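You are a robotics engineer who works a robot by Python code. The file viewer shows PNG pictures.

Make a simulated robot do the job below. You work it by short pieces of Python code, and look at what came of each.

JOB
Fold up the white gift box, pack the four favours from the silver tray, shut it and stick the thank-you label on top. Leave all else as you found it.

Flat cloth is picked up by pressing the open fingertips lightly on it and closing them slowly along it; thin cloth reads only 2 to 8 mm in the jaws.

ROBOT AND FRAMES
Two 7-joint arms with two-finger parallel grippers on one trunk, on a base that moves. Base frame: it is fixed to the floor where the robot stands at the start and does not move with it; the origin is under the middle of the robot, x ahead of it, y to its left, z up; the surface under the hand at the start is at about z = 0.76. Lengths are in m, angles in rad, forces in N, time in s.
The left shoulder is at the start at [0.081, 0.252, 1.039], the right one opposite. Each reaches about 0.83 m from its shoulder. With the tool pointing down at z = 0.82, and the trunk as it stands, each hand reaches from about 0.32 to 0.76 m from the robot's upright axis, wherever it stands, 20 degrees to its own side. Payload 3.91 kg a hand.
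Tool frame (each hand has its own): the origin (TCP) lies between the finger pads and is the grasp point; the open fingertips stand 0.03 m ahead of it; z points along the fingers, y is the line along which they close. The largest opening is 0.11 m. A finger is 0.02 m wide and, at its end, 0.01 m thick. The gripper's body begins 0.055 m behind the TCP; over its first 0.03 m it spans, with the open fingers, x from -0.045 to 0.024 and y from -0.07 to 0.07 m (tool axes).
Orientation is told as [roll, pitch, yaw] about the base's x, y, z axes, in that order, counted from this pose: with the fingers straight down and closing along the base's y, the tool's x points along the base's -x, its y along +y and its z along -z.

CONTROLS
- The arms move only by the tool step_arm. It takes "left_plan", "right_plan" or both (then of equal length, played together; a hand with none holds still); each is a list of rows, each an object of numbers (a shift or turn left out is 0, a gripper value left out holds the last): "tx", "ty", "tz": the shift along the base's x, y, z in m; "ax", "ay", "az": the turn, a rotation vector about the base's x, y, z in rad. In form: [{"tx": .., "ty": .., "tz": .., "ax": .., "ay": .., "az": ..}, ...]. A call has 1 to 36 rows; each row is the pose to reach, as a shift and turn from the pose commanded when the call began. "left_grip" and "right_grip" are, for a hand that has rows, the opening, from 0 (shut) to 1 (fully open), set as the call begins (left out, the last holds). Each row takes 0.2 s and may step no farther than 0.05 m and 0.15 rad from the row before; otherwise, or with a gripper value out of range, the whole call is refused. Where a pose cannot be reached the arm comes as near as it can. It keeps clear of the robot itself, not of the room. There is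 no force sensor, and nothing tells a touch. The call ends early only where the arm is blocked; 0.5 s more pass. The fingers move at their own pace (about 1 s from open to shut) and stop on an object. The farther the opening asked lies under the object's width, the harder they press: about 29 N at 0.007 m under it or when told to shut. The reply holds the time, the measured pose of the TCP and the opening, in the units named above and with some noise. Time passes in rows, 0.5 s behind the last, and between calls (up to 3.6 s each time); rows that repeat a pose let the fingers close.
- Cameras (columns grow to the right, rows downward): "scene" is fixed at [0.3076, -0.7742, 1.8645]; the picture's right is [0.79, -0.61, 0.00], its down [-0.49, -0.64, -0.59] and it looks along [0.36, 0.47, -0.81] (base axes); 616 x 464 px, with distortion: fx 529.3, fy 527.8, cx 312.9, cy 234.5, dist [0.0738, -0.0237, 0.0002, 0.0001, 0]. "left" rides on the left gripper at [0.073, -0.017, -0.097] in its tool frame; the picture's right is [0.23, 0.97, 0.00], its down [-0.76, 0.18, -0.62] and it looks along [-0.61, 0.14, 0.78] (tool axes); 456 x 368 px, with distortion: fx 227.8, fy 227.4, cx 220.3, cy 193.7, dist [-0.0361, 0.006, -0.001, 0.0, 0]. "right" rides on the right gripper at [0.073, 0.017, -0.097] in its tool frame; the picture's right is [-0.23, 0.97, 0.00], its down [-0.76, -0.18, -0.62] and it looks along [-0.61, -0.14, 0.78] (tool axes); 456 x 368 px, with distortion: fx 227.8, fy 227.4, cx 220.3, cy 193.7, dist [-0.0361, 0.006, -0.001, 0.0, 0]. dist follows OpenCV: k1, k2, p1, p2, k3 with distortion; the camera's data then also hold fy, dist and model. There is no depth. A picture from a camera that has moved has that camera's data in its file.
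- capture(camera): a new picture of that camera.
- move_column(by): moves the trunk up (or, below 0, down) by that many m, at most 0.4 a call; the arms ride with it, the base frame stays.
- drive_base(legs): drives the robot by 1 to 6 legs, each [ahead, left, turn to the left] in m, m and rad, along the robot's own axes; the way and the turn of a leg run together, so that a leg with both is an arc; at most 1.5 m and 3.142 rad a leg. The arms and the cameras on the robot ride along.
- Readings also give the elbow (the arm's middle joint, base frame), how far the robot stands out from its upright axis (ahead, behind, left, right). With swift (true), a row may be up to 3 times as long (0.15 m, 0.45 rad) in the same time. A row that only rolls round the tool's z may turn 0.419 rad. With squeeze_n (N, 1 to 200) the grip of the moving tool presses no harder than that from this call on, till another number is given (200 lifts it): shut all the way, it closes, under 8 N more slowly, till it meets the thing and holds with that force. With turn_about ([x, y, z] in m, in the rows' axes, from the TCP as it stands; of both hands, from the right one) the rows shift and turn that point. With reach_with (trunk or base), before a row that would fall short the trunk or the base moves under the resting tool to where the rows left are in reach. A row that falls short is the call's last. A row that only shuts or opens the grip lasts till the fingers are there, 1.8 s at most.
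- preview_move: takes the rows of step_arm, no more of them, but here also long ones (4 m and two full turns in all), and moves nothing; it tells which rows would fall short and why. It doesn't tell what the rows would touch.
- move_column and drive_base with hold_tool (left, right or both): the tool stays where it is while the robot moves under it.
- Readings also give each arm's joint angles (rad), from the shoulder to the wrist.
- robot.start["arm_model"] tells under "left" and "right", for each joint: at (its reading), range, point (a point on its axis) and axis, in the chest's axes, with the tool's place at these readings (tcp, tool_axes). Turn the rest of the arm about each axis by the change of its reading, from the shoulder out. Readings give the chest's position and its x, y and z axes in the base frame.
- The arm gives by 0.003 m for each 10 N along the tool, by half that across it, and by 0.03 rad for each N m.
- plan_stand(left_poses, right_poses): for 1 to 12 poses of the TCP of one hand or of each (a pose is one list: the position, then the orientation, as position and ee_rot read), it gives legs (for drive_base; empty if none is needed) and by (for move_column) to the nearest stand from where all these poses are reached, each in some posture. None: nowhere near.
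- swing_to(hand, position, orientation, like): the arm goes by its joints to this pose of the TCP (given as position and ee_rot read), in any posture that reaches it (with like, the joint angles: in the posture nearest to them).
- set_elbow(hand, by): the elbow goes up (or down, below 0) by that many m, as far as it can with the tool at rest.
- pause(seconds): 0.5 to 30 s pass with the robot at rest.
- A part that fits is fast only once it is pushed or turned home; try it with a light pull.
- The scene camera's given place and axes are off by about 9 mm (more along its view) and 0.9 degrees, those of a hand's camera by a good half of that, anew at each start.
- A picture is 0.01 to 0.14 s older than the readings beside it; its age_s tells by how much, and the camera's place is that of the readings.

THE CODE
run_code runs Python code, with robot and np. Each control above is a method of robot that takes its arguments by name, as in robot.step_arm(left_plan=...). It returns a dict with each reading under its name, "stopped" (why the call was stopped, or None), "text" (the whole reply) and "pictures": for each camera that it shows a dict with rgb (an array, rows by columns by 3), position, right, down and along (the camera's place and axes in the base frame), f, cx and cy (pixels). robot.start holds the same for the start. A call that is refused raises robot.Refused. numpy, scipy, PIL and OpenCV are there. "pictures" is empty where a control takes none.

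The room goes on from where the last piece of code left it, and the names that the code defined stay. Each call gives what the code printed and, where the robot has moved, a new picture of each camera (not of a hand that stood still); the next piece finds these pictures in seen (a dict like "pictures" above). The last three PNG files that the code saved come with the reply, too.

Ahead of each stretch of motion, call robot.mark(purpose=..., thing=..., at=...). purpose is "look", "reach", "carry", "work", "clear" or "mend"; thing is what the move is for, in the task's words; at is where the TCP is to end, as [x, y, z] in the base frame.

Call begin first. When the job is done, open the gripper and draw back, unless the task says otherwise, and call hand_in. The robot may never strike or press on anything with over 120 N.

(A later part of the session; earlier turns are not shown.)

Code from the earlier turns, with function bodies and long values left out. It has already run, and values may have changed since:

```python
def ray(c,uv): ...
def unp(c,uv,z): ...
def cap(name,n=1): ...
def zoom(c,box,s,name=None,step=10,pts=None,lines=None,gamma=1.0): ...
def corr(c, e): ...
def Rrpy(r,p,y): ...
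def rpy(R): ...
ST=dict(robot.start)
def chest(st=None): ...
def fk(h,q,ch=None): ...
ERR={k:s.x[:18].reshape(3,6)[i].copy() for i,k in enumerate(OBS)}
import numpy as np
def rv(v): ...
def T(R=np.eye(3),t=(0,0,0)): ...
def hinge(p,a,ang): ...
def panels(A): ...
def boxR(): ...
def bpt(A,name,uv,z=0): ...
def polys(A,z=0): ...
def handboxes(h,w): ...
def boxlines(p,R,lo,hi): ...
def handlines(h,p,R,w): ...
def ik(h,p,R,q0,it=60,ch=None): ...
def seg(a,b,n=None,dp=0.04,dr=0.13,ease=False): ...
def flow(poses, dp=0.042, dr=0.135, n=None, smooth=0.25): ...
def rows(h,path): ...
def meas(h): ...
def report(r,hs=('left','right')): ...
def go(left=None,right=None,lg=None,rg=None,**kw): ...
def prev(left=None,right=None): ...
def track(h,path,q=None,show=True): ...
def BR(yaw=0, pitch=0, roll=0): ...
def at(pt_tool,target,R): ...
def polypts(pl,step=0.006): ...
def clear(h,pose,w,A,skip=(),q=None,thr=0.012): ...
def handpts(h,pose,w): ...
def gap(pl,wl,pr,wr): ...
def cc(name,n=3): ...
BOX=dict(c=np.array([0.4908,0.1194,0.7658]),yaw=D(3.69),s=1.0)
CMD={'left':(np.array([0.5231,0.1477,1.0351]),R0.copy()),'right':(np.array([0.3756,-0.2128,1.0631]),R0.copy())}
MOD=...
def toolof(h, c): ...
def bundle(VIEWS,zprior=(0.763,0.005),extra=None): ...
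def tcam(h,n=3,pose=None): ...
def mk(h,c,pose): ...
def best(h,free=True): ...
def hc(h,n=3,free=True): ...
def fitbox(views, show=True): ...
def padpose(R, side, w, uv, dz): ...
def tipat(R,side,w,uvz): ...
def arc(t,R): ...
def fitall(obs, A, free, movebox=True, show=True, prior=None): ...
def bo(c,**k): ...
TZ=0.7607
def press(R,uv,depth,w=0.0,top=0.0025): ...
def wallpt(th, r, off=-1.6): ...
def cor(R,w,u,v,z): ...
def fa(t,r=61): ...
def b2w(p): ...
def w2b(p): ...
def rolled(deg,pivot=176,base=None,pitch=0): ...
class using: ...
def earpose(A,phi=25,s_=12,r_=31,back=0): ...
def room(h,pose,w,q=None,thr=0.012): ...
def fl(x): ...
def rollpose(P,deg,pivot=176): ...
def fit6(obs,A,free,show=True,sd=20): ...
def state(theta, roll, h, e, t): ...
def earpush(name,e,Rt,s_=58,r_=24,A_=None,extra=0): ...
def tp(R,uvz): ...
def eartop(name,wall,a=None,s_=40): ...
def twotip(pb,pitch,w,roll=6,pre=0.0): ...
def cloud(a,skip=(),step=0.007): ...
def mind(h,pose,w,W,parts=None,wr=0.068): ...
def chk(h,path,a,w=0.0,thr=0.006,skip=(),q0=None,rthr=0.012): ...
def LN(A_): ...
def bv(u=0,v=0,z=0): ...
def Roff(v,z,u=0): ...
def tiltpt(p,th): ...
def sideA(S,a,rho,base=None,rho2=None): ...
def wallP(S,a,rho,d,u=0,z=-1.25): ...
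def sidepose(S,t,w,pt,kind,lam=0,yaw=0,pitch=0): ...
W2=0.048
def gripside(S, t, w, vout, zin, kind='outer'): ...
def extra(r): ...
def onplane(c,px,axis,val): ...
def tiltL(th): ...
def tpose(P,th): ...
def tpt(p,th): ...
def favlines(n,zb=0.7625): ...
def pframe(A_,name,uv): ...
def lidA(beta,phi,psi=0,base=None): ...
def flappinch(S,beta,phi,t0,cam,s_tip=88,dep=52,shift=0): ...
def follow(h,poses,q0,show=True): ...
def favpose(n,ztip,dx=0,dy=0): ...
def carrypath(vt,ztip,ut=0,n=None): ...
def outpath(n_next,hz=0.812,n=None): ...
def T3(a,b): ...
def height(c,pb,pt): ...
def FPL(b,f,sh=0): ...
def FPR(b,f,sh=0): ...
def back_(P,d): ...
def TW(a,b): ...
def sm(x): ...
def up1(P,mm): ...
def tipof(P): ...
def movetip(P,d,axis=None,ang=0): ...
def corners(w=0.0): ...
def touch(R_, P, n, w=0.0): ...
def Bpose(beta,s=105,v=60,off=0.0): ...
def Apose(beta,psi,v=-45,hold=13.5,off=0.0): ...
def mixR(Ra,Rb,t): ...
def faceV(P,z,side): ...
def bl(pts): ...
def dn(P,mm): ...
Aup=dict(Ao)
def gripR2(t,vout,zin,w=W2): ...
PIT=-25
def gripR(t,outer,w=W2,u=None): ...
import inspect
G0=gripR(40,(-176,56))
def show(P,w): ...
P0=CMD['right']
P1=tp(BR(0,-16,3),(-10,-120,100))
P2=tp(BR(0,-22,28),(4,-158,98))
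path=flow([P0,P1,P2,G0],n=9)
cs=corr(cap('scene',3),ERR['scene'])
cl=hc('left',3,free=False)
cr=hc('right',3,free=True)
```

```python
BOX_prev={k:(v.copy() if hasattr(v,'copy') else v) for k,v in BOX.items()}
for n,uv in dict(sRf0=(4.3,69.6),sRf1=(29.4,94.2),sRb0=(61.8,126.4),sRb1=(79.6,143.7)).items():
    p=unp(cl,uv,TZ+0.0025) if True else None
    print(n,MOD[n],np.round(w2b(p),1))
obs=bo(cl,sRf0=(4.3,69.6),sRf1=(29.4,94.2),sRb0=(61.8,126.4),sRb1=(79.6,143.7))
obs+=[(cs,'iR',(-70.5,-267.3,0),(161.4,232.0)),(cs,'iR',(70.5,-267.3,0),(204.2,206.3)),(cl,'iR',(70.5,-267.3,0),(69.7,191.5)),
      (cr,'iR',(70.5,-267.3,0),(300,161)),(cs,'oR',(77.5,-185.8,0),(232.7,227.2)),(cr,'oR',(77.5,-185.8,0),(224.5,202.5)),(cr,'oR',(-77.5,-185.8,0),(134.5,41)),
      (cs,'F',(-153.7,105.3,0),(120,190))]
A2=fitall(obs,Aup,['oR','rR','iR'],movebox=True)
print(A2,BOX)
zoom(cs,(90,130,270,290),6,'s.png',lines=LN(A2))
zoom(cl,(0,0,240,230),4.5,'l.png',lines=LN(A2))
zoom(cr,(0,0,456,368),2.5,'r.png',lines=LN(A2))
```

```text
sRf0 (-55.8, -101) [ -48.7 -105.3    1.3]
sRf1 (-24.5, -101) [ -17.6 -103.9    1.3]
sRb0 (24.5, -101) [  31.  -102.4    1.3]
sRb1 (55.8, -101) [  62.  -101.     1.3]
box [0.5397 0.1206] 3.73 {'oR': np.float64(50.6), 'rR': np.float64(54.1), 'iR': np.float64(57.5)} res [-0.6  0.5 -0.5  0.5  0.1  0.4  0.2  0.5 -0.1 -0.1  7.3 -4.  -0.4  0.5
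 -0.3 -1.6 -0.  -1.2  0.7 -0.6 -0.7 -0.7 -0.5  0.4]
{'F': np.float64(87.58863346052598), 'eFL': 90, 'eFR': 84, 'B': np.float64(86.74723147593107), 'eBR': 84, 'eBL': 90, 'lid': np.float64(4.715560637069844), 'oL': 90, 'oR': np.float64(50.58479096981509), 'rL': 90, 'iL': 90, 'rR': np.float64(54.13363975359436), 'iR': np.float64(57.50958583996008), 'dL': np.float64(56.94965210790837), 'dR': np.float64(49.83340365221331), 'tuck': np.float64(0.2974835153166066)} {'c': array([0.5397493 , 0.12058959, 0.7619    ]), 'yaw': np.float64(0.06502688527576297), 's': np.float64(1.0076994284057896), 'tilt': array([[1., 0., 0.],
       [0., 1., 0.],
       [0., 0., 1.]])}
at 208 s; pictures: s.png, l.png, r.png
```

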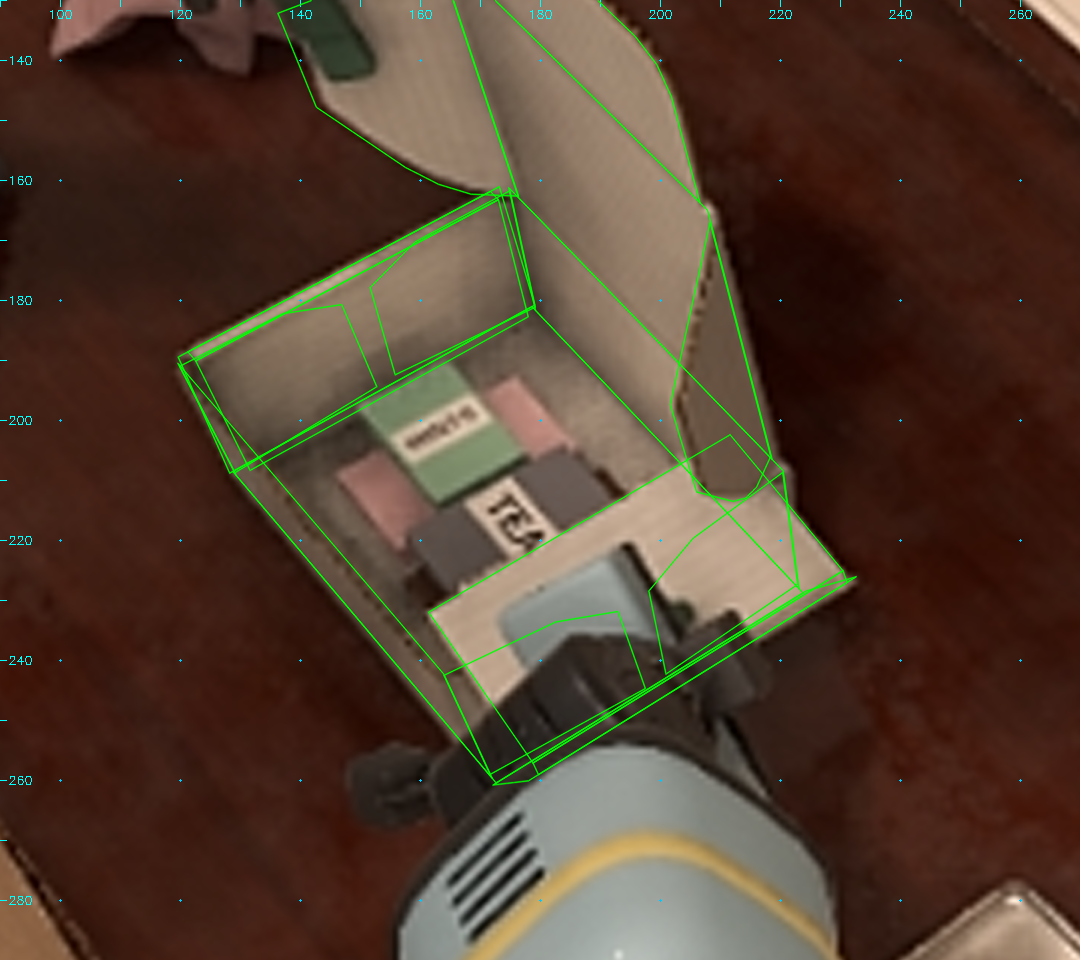

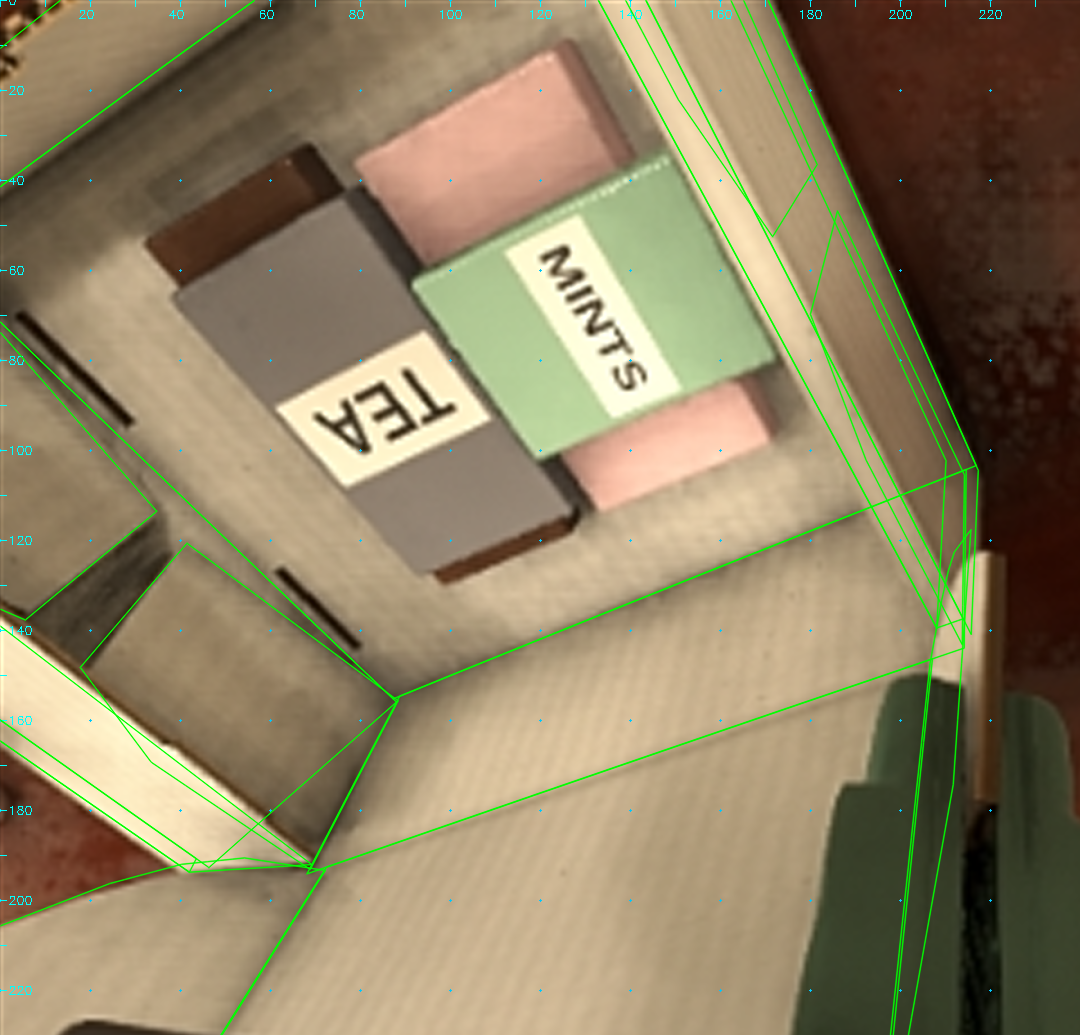

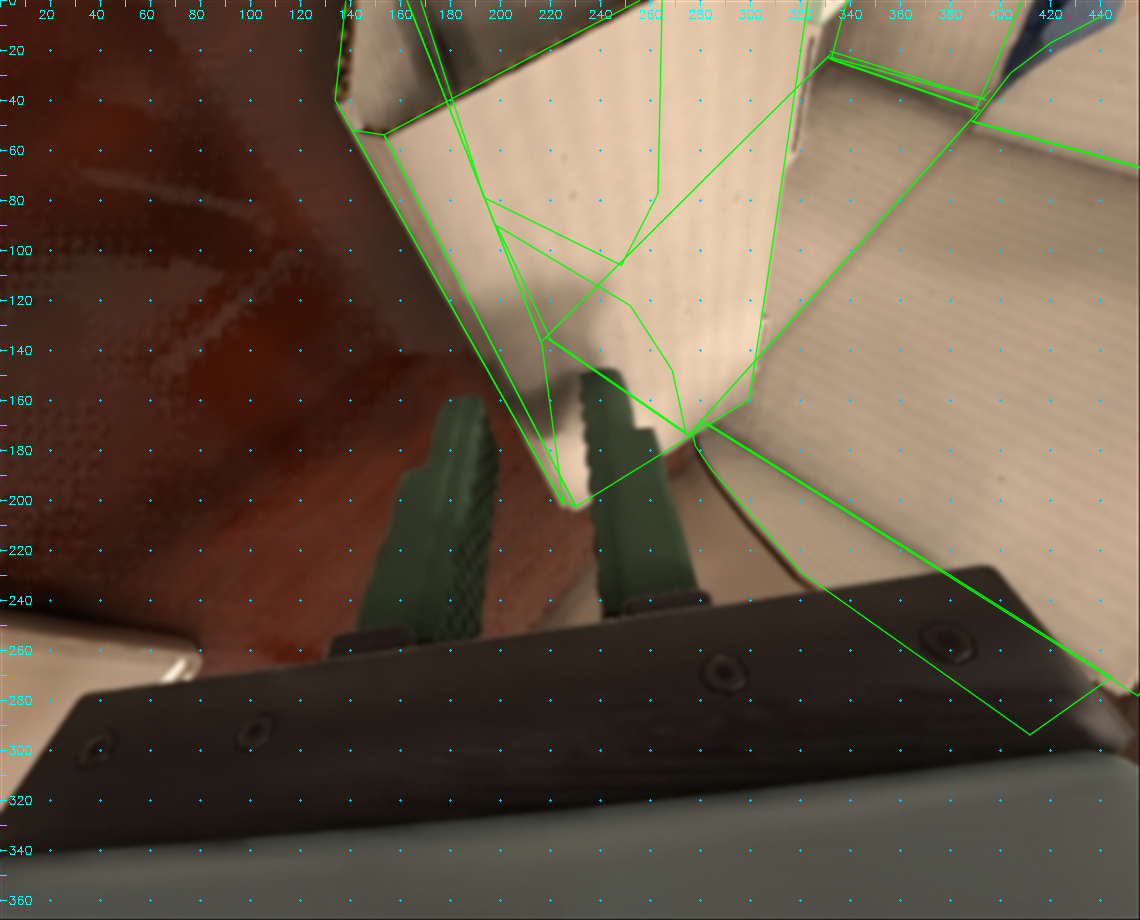

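```python
obs2=[o for o in obs if not (o[0] is cs and o[1]=='iR' and o[2][0]>0)]
A2=fitall(obs2,A2,['oR','rR','iR'],movebox=True)
Aup=dict(A2)
print(BOX['c'],np.degrees(BOX['yaw']))
for nm,pt in [('ridge out',bpt(Aup,'oR',(10,-185.8))),('ridge in',bpt(Aup,'iR',(10,-193))),('free edge',bpt(Aup,'iR',(10,-267.3)))]:
    print(nm,np.round(w2b(pt),1))
print('now',show(CMD['right'],W2))
# favours' right edge as seen from the left camera
for nm,uv,z in [('choc front right top',(32.5,54),13.5),('tea front right top',(38.5,66),26),('tea back right top',(94.5,127),26),('choc back right',(98.5,129.5),13.5)]:
    print(nm,np.round(w2b(unp(cl,uv,BOX['c'][2]+z*1e-3)),1))
K=[gripR(40,(-155,53)),gripR(37,(-146,56)),gripR(33,(-136,59)),gripR(27,(-125.5,60.5)),gripR(23,(-115.5,61.5)),gripR(21,(-111.3,60))]+[gripR2(*k) for k in [(20,111,68),(18,111,58),(14,111,48),(10,113,39),(5,117,33),(2,120,30)]]
q=np.array(ST['right_joints']) if 'right_joints' in ST else None
print([k for k in ST.keys()])
```

```text
box [0.5404 0.1207] 3.54 {'oR': np.float64(50.4), 'rR': np.float64(54.9), 'iR': np.float64(56.6)} res [-0.1  0.7 -0.1  0.7  0.3  0.7  0.4  0.7  0.  -0.3 -0.5  1.  -0.4 -0.9
  0.1 -1.1  0.3 -0.3 -0.4 -0.5 -0.2  0.1]
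[0.54044109 0.1206767  0.7619    ] 3.539321932917154
ridge out [  10.  -157.6   59.9]
ridge in [  10.  -154.7   66.3]
free edge [ 10.  -84.1  89.4]
now (array([   0.3, -155. ,   71.3]), array([   1. , -136.7,   86.6]), array([  -0.5, -173.2,   56. ]))
choc front right top [-53.8 -44.6  13.4]
tea front right top [-43.3 -39.   25.8]
tea back right top [ 33.8 -38.5  25.8]
choc back right [ 42.8 -46.7  13.4]
['stopped', 'text', 't', 'left_position', 'left_ee_rot', 'left_gripper_width', 'left_joint angles', 'left_elbow', 'right_position', 'right_ee_rot', 'right_gripper_width', 'right_joint angles', 'right_elbow', 'trunk travel left (down, up)', 'robot x, y, heading', 'stands out', 'chest position', 'chest axes', 'pictures', 'arm_model', "left joints allow a turn about the tool's z of", "right joints allow a turn about the tool's z of"]
at 208 s; pictures: none, as the robot has not moved
```

```python
P0=CMD['right']
path=flow([P0]+K,n=20,smooth=0.12)
for P in path: print(show(P,W2))
q=np.array(ST['right_joint angles']); 
for P in path[::3]+[path[-1]]:
    q,e=ik('right',P[0],P[1],q); print(np.round(q,2),e)
print(robot.preview_move(right_plan=rows('right',path))['text'][:400])
```

```text
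(array([   3.7, -148.5,   70.3]), array([   4.2, -130.2,   85.6]), array([   3.2, -166.7,   54.9]))
(array([   8.6, -137.6,   69.1]), array([   8.7, -119.2,   84.2]), array([   8.5, -156. ,   54. ]))
(array([  10. , -129.2,   69.8]), array([  10. , -110.3,   84.4]), array([  10. , -148.1,   55.3]))
(array([  10. , -122.5,   71. ]), array([  10. , -103.1,   84.8]), array([  10. , -142. ,   57.2]))
(array([  10. , -116.7,   71.7]), array([ 10. , -96.7,  84.7]), array([  10. , -136.6,   58.7]))
(array([  10. , -111.7,   71.7]), array([ 10. , -91.3,  83.9]), array([  10. , -132.2,   59.5]))
(array([  10. , -107.1,   71.4]), array([ 10. , -86.1,  82.8]), array([  10. , -128. ,   60.1]))
(array([  10. , -101.9,   71.2]), array([ 10. , -80.5,  81.7]), array([  10. , -123.3,   60.7]))
(array([ 10. , -96.2,  70.8]), array([ 10. , -74.4,  80.4]), array([  10. , -117.9,   61.1]))
(array([ 10. , -91.3,  68.8]), array([ 10. , -69.2,  77.7]), array([  10. , -113.4,   59.9]))
(array([ 10., -89.,  62.]), array([ 10. , -66.6,  70.3]), array([  10. , -111.3,   53.8]))
(array([ 10. , -88.4,  53.2]), array([ 10. , -65.8,  60.7]), array([  10. , -111. ,   45.7]))
(array([ 10. , -88.2,  47. ]), array([ 10. , -65.3,  53.7]), array([  10. , -111. ,   40.3]))
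(array([ 10. , -88.1,  42.4]), array([ 10. , -65. ,  48.2]), array([  10. , -111.2,   36.6]))
(array([ 10. , -88.8,  38.2]), array([ 10. , -65.5,  43.1]), array([  10. , -112.1,   33.3]))
(array([ 10. , -90. ,  34.8]), array([ 10. , -66.5,  38.7]), array([  10. , -113.5,   30.8]))
(array([ 10. , -91.7,  32.5]), array([ 10. , -68.1,  35.5]), array([  10. , -115.3,   29.6]))
(array([ 10. , -93.7,  30.8]), array([ 10. , -69.9,  32.7]), array([  10. , -117.4,   28.8]))
(array([ 10. , -95.4,  29.6]), array([ 10. , -71.6,  30.8]), array([  10. , -119.2,   28.5]))
(array([ 10. , -96.2,  29.2]), array([ 10. , -72.4,  30. ]), array([  10. , -120. ,   28.3]))
[ 2.41  0.63 -2.06  1.99 -2.05  0.46 -1.32] 4.71108092613338e-06
[ 2.45  0.51 -2.07  1.93 -1.97  0.51 -1.36] 5.261895194595276e-05
[ 2.49  0.4  -2.08  1.89 -1.9   0.61 -1.36] 4.3382244779384396e-05
[ 2.52  0.28 -2.09  1.83 -1.83  0.71 -1.38] 2.5286791880245938e-05
[ 2.51  0.2  -2.11  1.79 -1.83  0.77 -1.38] 1.036521919323499e-05
[ 2.52  0.12 -2.14  1.74 -1.79  0.84 -1.42] 4.88950901768665e-06
[ 2.53  0.06 -2.16  1.7  -1.74  0.92 -1.46] 3.2242686291518334e-06
[ 2.53  0.05 -2.16  1.7  -1.73  0.93 -1.47] 2.0930594532115855e-05
every row is in reach
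at 208 s; pictures: scene
```

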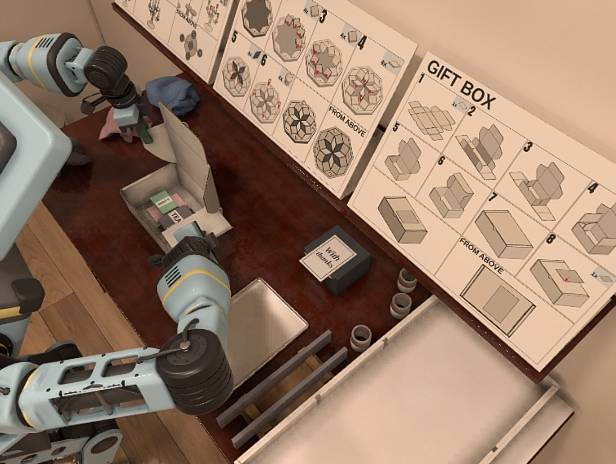

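```python
robot.mark(purpose='mend',thing='right side wall of the gift box',at=[float(x) for x in path[-1][0]])
r=go(right=path,rg=W2/0.11)
print(show(meas('right'),W2))
cs=corr(cap('scene',3),ERR['scene'])
cl=hc('left',3,free=False); cr=hc('right',3,free=False)
A3=dict(Aup); A3.update(oR=90,rR=90,iR=90,eFR=90,eBR=90)
zoom(cl,(0,0,240,230),4.5,'l.png')
zoom(cr,(0,0,456,368),2.5,'r.png',lines=LN(A3))
```

```text
left t 212.1 pos [0.5667 0.2514 0.9545] err mm [ 1.   0.4 -1.1] rot err deg [ 0.  -0.  -0.1] w 0.0023 q [2.435, 0.838, -1.667, 1.703, 1.703, -1.501, 0.312]
right t 212.1 pos [0.5435 0.0236 0.8182] err mm [-0.4  0.8 -0.3] rot err deg [0.  0.1 0.2] w 0.0481 q [2.529, 0.047, -2.171, 1.693, -1.731, 0.925, -1.471]
["right joints allow a turn about the tool's z of: [5.236, -1.571]"]
(array([  9.6, -95.3,  28.9]), array([  9.5, -71.5,  29.7]), array([   9.7, -119.1,   28. ]))
at 212 s; pictures: scene, right, l.png, r.png
```

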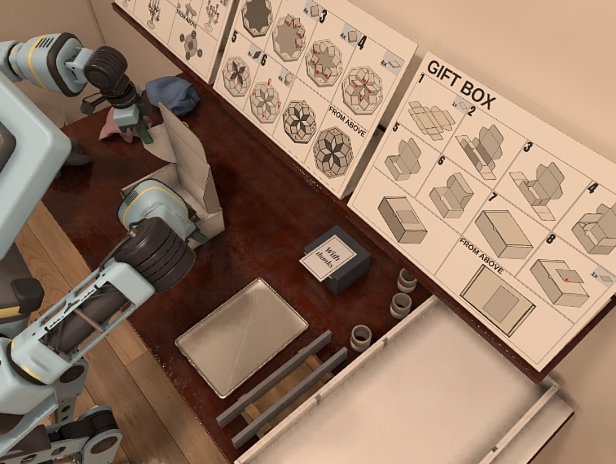

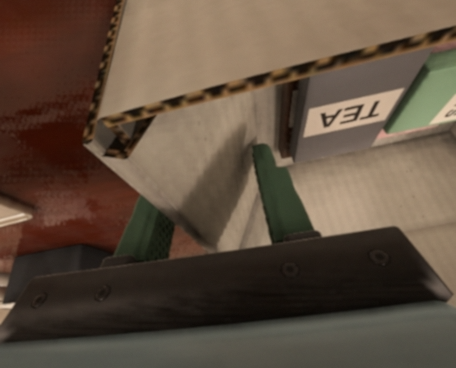

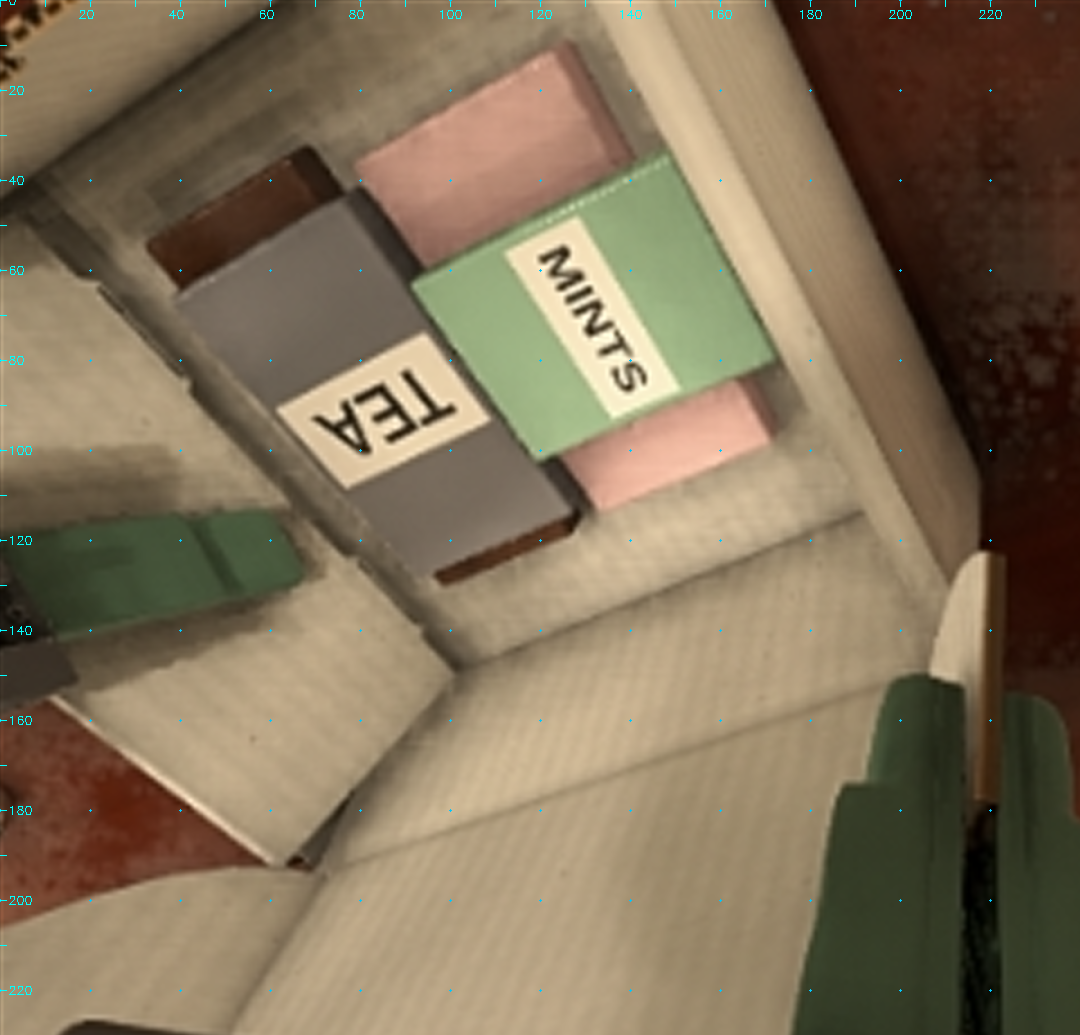

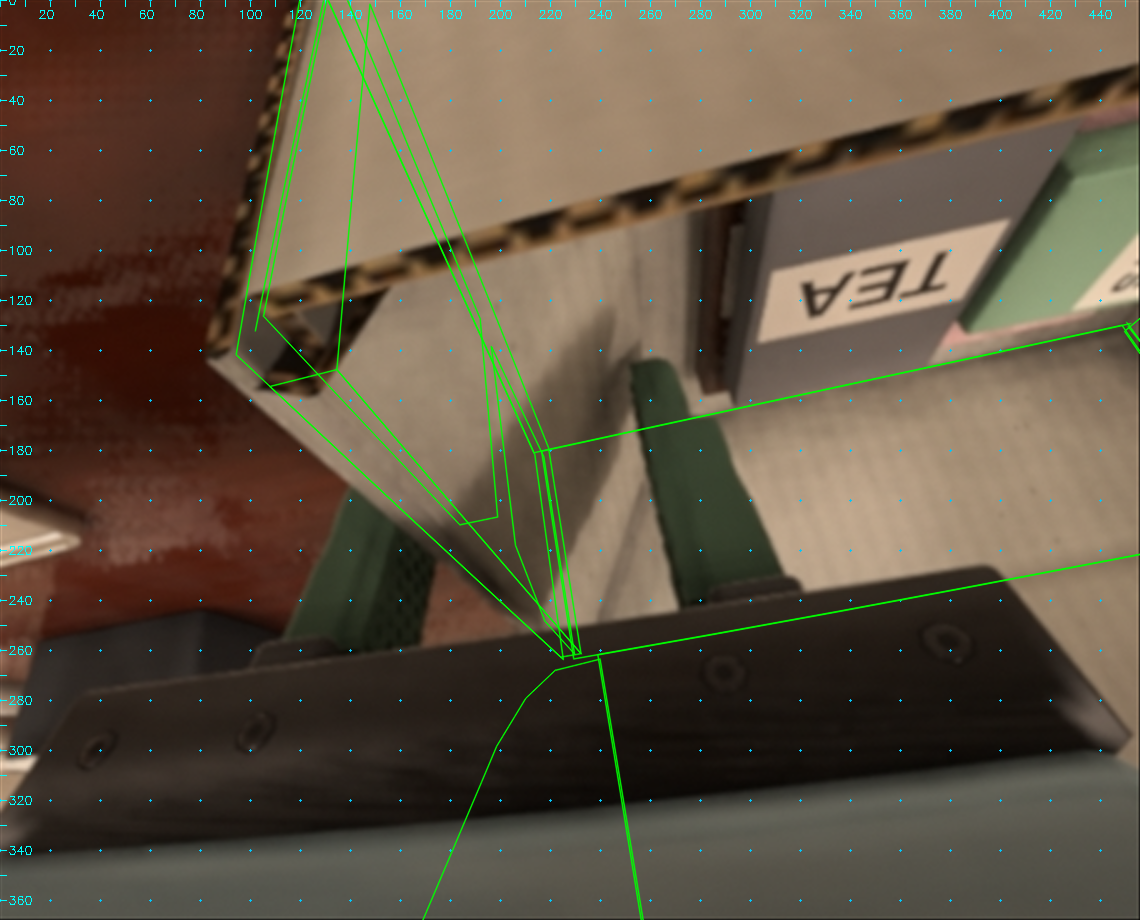

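```python
PP=tp(BR(0,PIT,0),(10,-105,18.5))
robot.mark(purpose='mend',thing='right side wall of the gift box',at=[float(x) for x in PP[0]])
r=go(right=[PP,PP,PP],rg=0.0)
print(show(meas('right'),0.01))
cl=hc('left',4,free=False); cr=hc('right',4,free=False)
cl_pin,cr_pin=cl,cr
zoom(cl,(0,40,130,210),7,'l.png')
zoom(cr,(60,60,300,300),4.5,'r.png',lines=None)
```

```text
left t 212.7 pos [0.5666 0.2513 0.9546] err mm [ 0.9  0.3 -1. ] rot err deg [-0.2 -0.2 -0. ] w 0.0023 q [2.435, 0.838, -1.667, 1.703, 1.703, -1.501, 0.312]
right t 212.7 pos [0.5438 0.0158 0.8078] err mm [-0.6  0.9  0.1] rot err deg [ 0.1 -0.   0. ] w 0.0088 q [2.519, 0.04, -2.192, 1.691, -1.749, 0.934, -1.468]
["right joints allow a turn about the tool's z of: [5.236, -1.571]"]
(array([   9.5, -104.1,   18.6]), array([  9.5, -99.1,  18.6]), array([   9.5, -109. ,   18.6]))
at 213 s; pictures: scene, right, l.png, r.png
```

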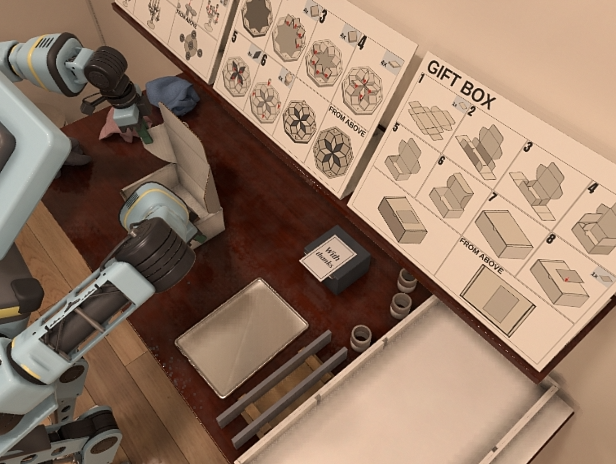

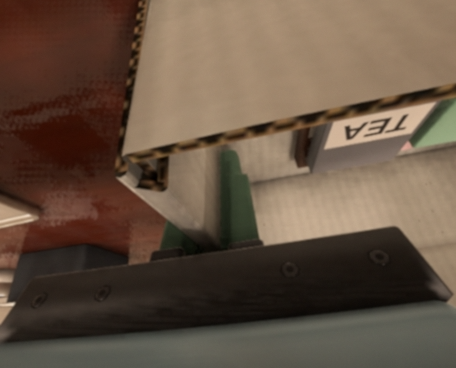

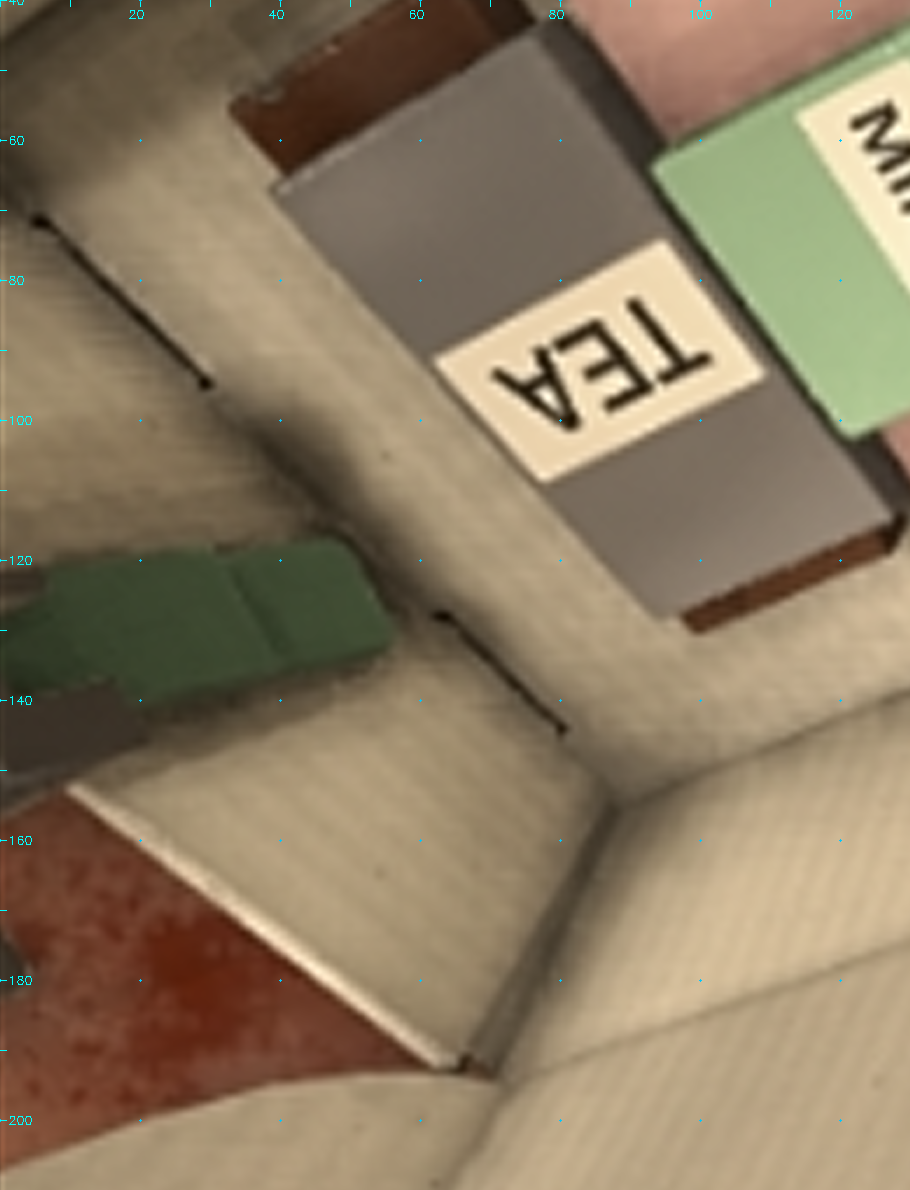

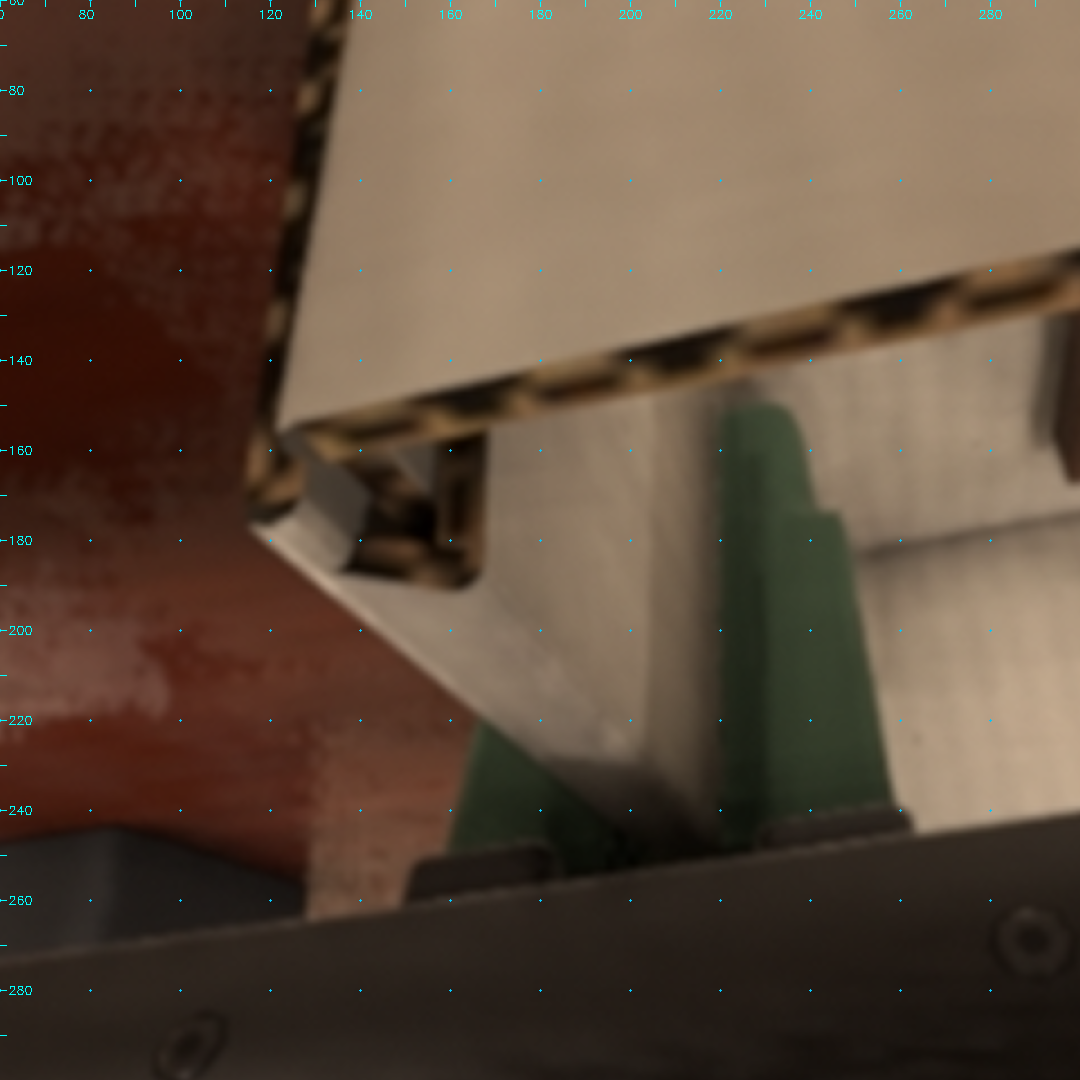

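```python
PD=[tp(BR(0,PIT,0),(10,-105,z)) for z in (13,8,3,0)]
robot.mark(purpose='work',thing='right side wall: press its top down so the tabs drop in',at=[float(x) for x in PD[-1][0]])
r=go(right=PD,rg=0.0,squeeze_n=12)
print(show(meas('right'),0.01))
print(r['text'][:1500])
cl=hc('left',4,free=False); cr=hc('right',4,free=False)
cl_prs,cr_prs=cl,cr
zoom(cl,(0,40,130,210),7,'l.png')
zoom(cr,(60,60,300,300),4.5,'r.png',lines=None)
```

```text
left t 213.8 pos [0.5644 0.2512 0.9547] err mm [-1.3  0.2 -0.9] rot err deg [-0.  -0.4  0.1] w 0.0023 q [2.435, 0.838, -1.667, 1.705, 1.7, -1.499, 0.314]
right t 213.8 pos [0.5443 0.0169 0.7997] err mm [-0.1  2.  10.6] rot err deg [0.1 0.3 0.1] w 0.0095 q [2.498, 0.037, -2.197, 1.679, -1.756, 0.93, -1.468]
["right joints allow a turn about the tool's z of: [5.236, -1.571]"]
(array([   9.9, -102.9,   10.5]), array([  9.9, -98. ,  10.5]), array([   9.9, -107.9,   10.4]))
t: 213.8
left_position: [0.5644, 0.2512, 0.9547]
left_ee_rot: [0.021, -0.176, -0.553]
left_gripper_width: 0.0023
left_joint angles: [2.435, 0.838, -1.667, 1.705, 1.7, -1.499, 0.314]
left_elbow: [0.3148, 0.4762, 1.1077]
right_position: [0.5443, 0.0169, 0.7997]
right_ee_rot: [0.003, -0.431, 0.063]
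right_gripper_width: 0.0095
right_joint angles: [2.498, 0.037, -2.197, 1.679, -1.756, 0.93, -1.468]
right_elbow: [0.4002, -0.2409, 1.1402]
right joints allow a turn about the tool's z of: [5.236, -1.571]
trunk travel left (down, up): [-0.305, 0.209]
robot x, y, heading: [-0.0028, -0.0014, 0.004]
stands out: [0.605, 0.316, 0.549, 0.322]
chest position: [0.0625, -0.0015, 1.0559]
chest axes: [[0.8363, 0.0001, -0.5483], [0.0001, 1.0, 0.0003], [0.5483, -0.0003, 0.8363]]
at 214 s; pictures: scene, right, l.png, r.png
```

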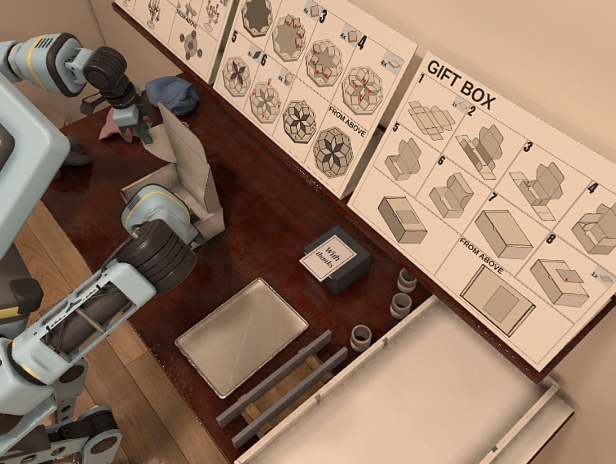

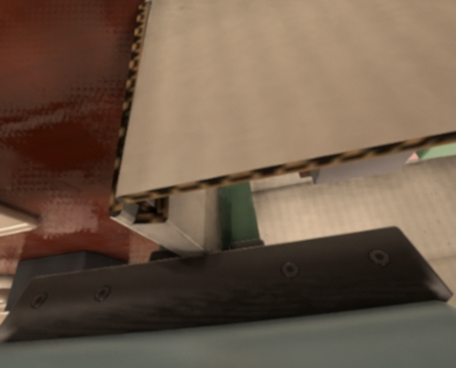

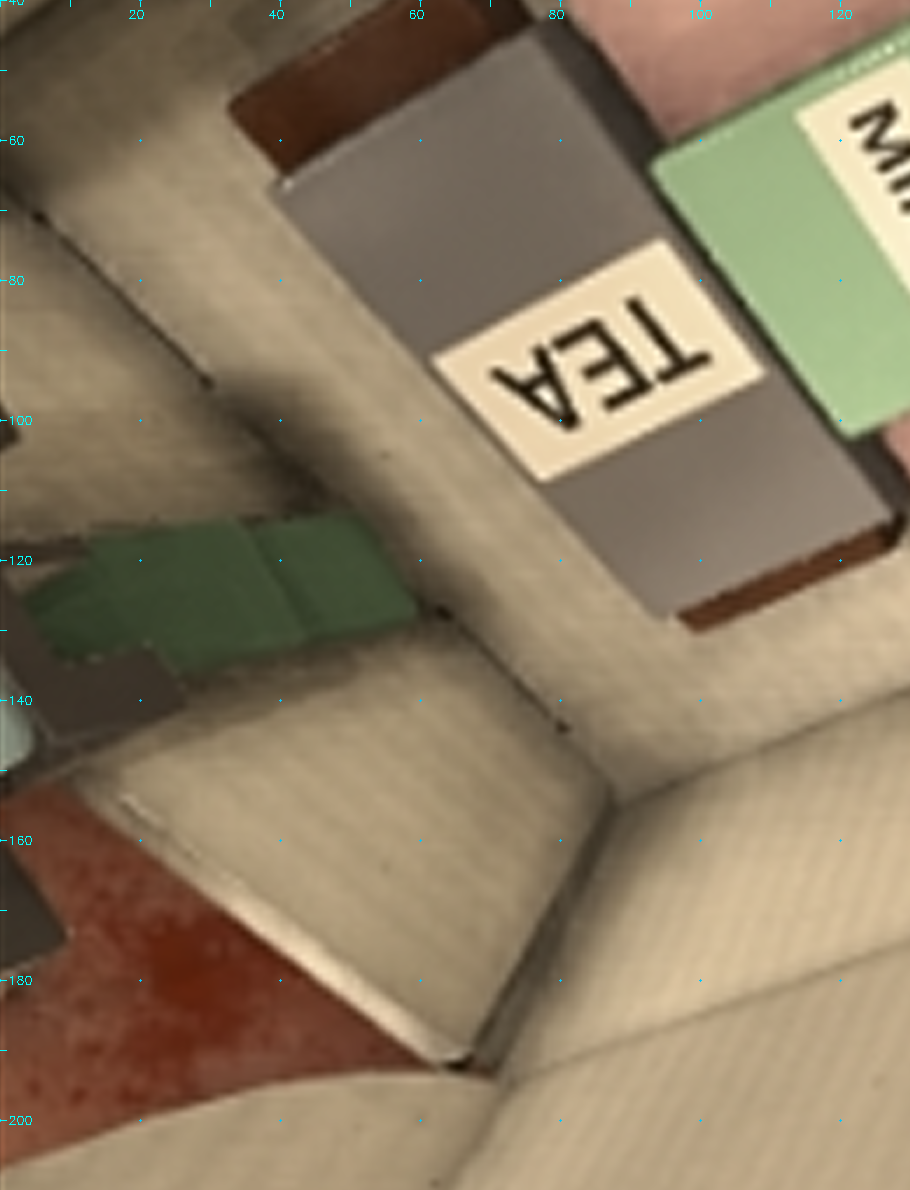

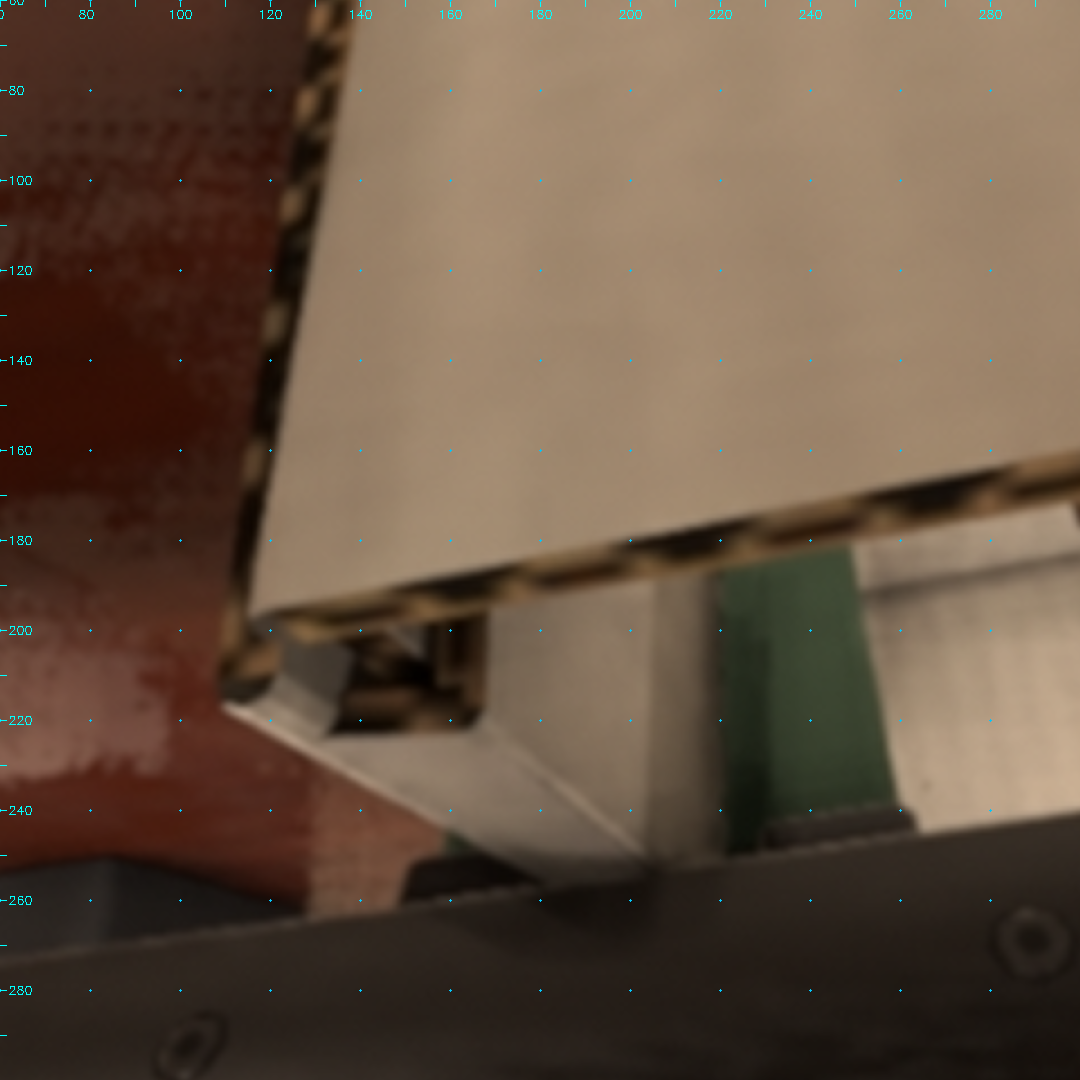

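```python
def unp_u(c,uv,u):
    # ray / plane u=const (box frame)
    p0=np.array(c['position']); p1=unp(c,uv,p0[2]-0.05) 
    return None
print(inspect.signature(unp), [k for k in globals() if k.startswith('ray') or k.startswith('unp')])
zoom(cr_pin,(105,145,205,215),11,'r0.png',step=5,gamma=0.8)
zoom(cr_prs,(105,180,205,250),11,'r1.png',step=5,gamma=0.8)
```

```text
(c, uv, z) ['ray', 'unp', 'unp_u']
at 214 s; pictures: r0.png, r1.png
```

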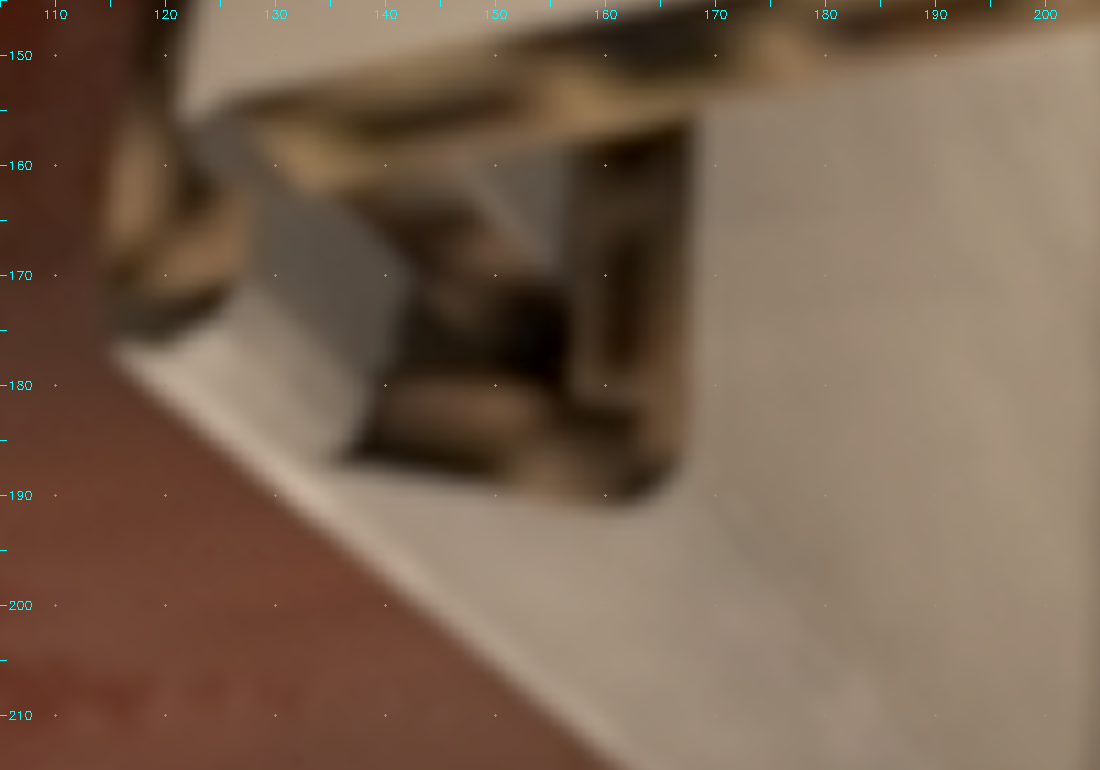

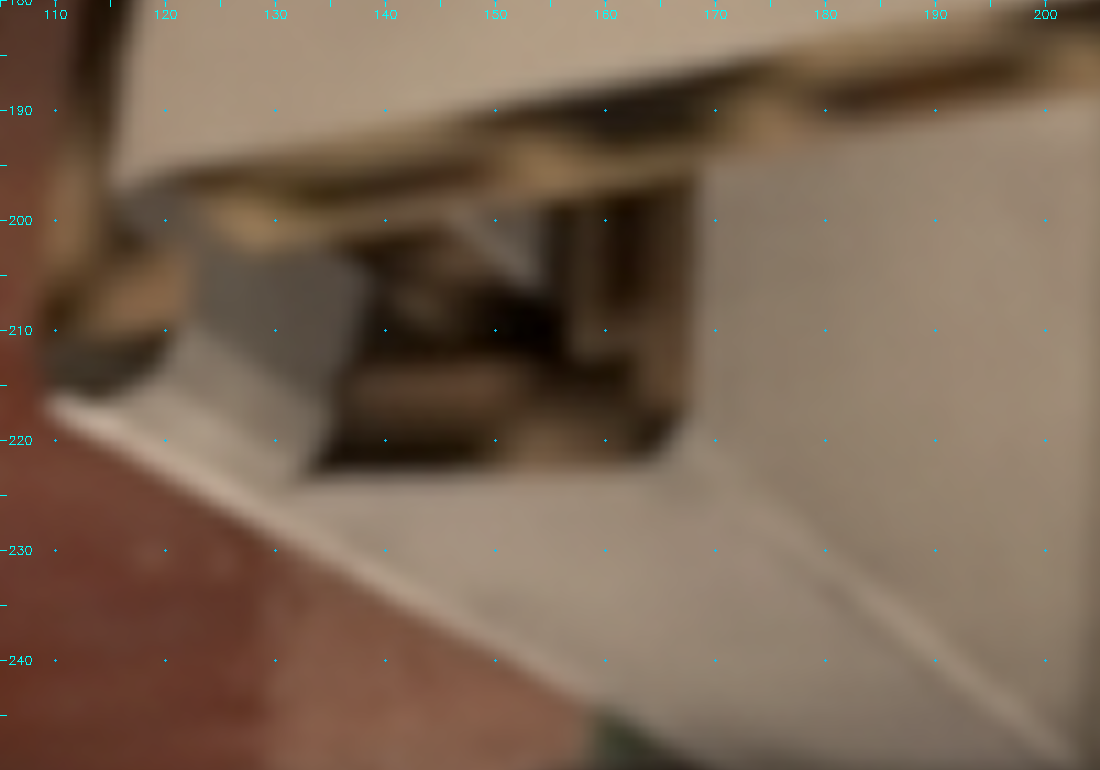

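```python
def unp_u(c,uv,u):
    d=ray(c,uv)
    if isinstance(d,tuple): d=d[-1]
    p0=np.array(c['position'])
    a=w2b(p0); b=w2b(p0+np.array(d)*0.1)
    t=(u-a[0])/(b[0]-a[0]); return a+(b-a)*t
for nm,c,pts in [('pinch',cr_pin,[(135,187.2),(161,191.3)]),('press',cr_prs,[(132.5,223.3),(162,222.3)])]:
    a,b=[unp_u(c,p,-70.5) for p in pts]
    print(nm,np.round(a,2),np.round(b,2),'tilt',np.degrees(np.arctan2(b[2]-a[2],b[1]-a[1])))
print(np.round(unp_u(cr_prs,(130,202),-76),2),np.round(unp_u(cr_prs,(200,188.7),-76),2))
```

```text
pinch [ -70.5  -109.08   75.51] [ -70.5  -103.11   77.7 ] tilt 20.15979941615323
press [ -70.5  -107.77   75.29] [ -70.5  -101.67   76.1 ] tilt 7.568281761523338
[ -76.   -105.2    73.66] [-76.   -92.56  73.6 ]
at 214 s; pictures: none, as the robot has not moved
```

```python
PD=[tp(BR(0,PIT,0),(10,-105.5,z)) for z in (-3,-5.5)]
robot.mark(purpose='work',thing='right side wall: press its top down so the tabs drop in',at=[float(x) for x in PD[-1][0]])
r=go(right=PD)
print(show(meas('right'),0.01))
cl=hc('left',4,free=False); cr=hc('right',4,free=False)
cl_prs2,cr_prs2=cl,cr
zoom(cl,(0,40,130,210),7,'l.png')
zoom(cr,(105,180,205,250),11,'r1.png',step=5,gamma=0.8)
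```

```text
left t 214.4 pos [0.5639 0.2512 0.9548] err mm [-1.8  0.2 -0.8] rot err deg [ 0.  -0.3 -0.1] w 0.0023 q [2.435, 0.838, -1.667, 1.705, 1.7, -1.499, 0.314]
right t 214.4 pos [0.5435 0.0163 0.8013] err mm [-0.9  1.9 17.8] rot err deg [0.3 0.4 0.2] w 0.0094 q [2.494, 0.037, -2.197, 1.676, -1.754, 0.929, -1.473]
["right joints allow a turn about the tool's z of: [5.236, -1.571]"]
(array([   9. , -103.4,   12. ]), array([  9. , -98.4,  12.1]), array([   9.1, -108.3,   12. ]))
at 214 s; pictures: scene, l.png, r1.png
```

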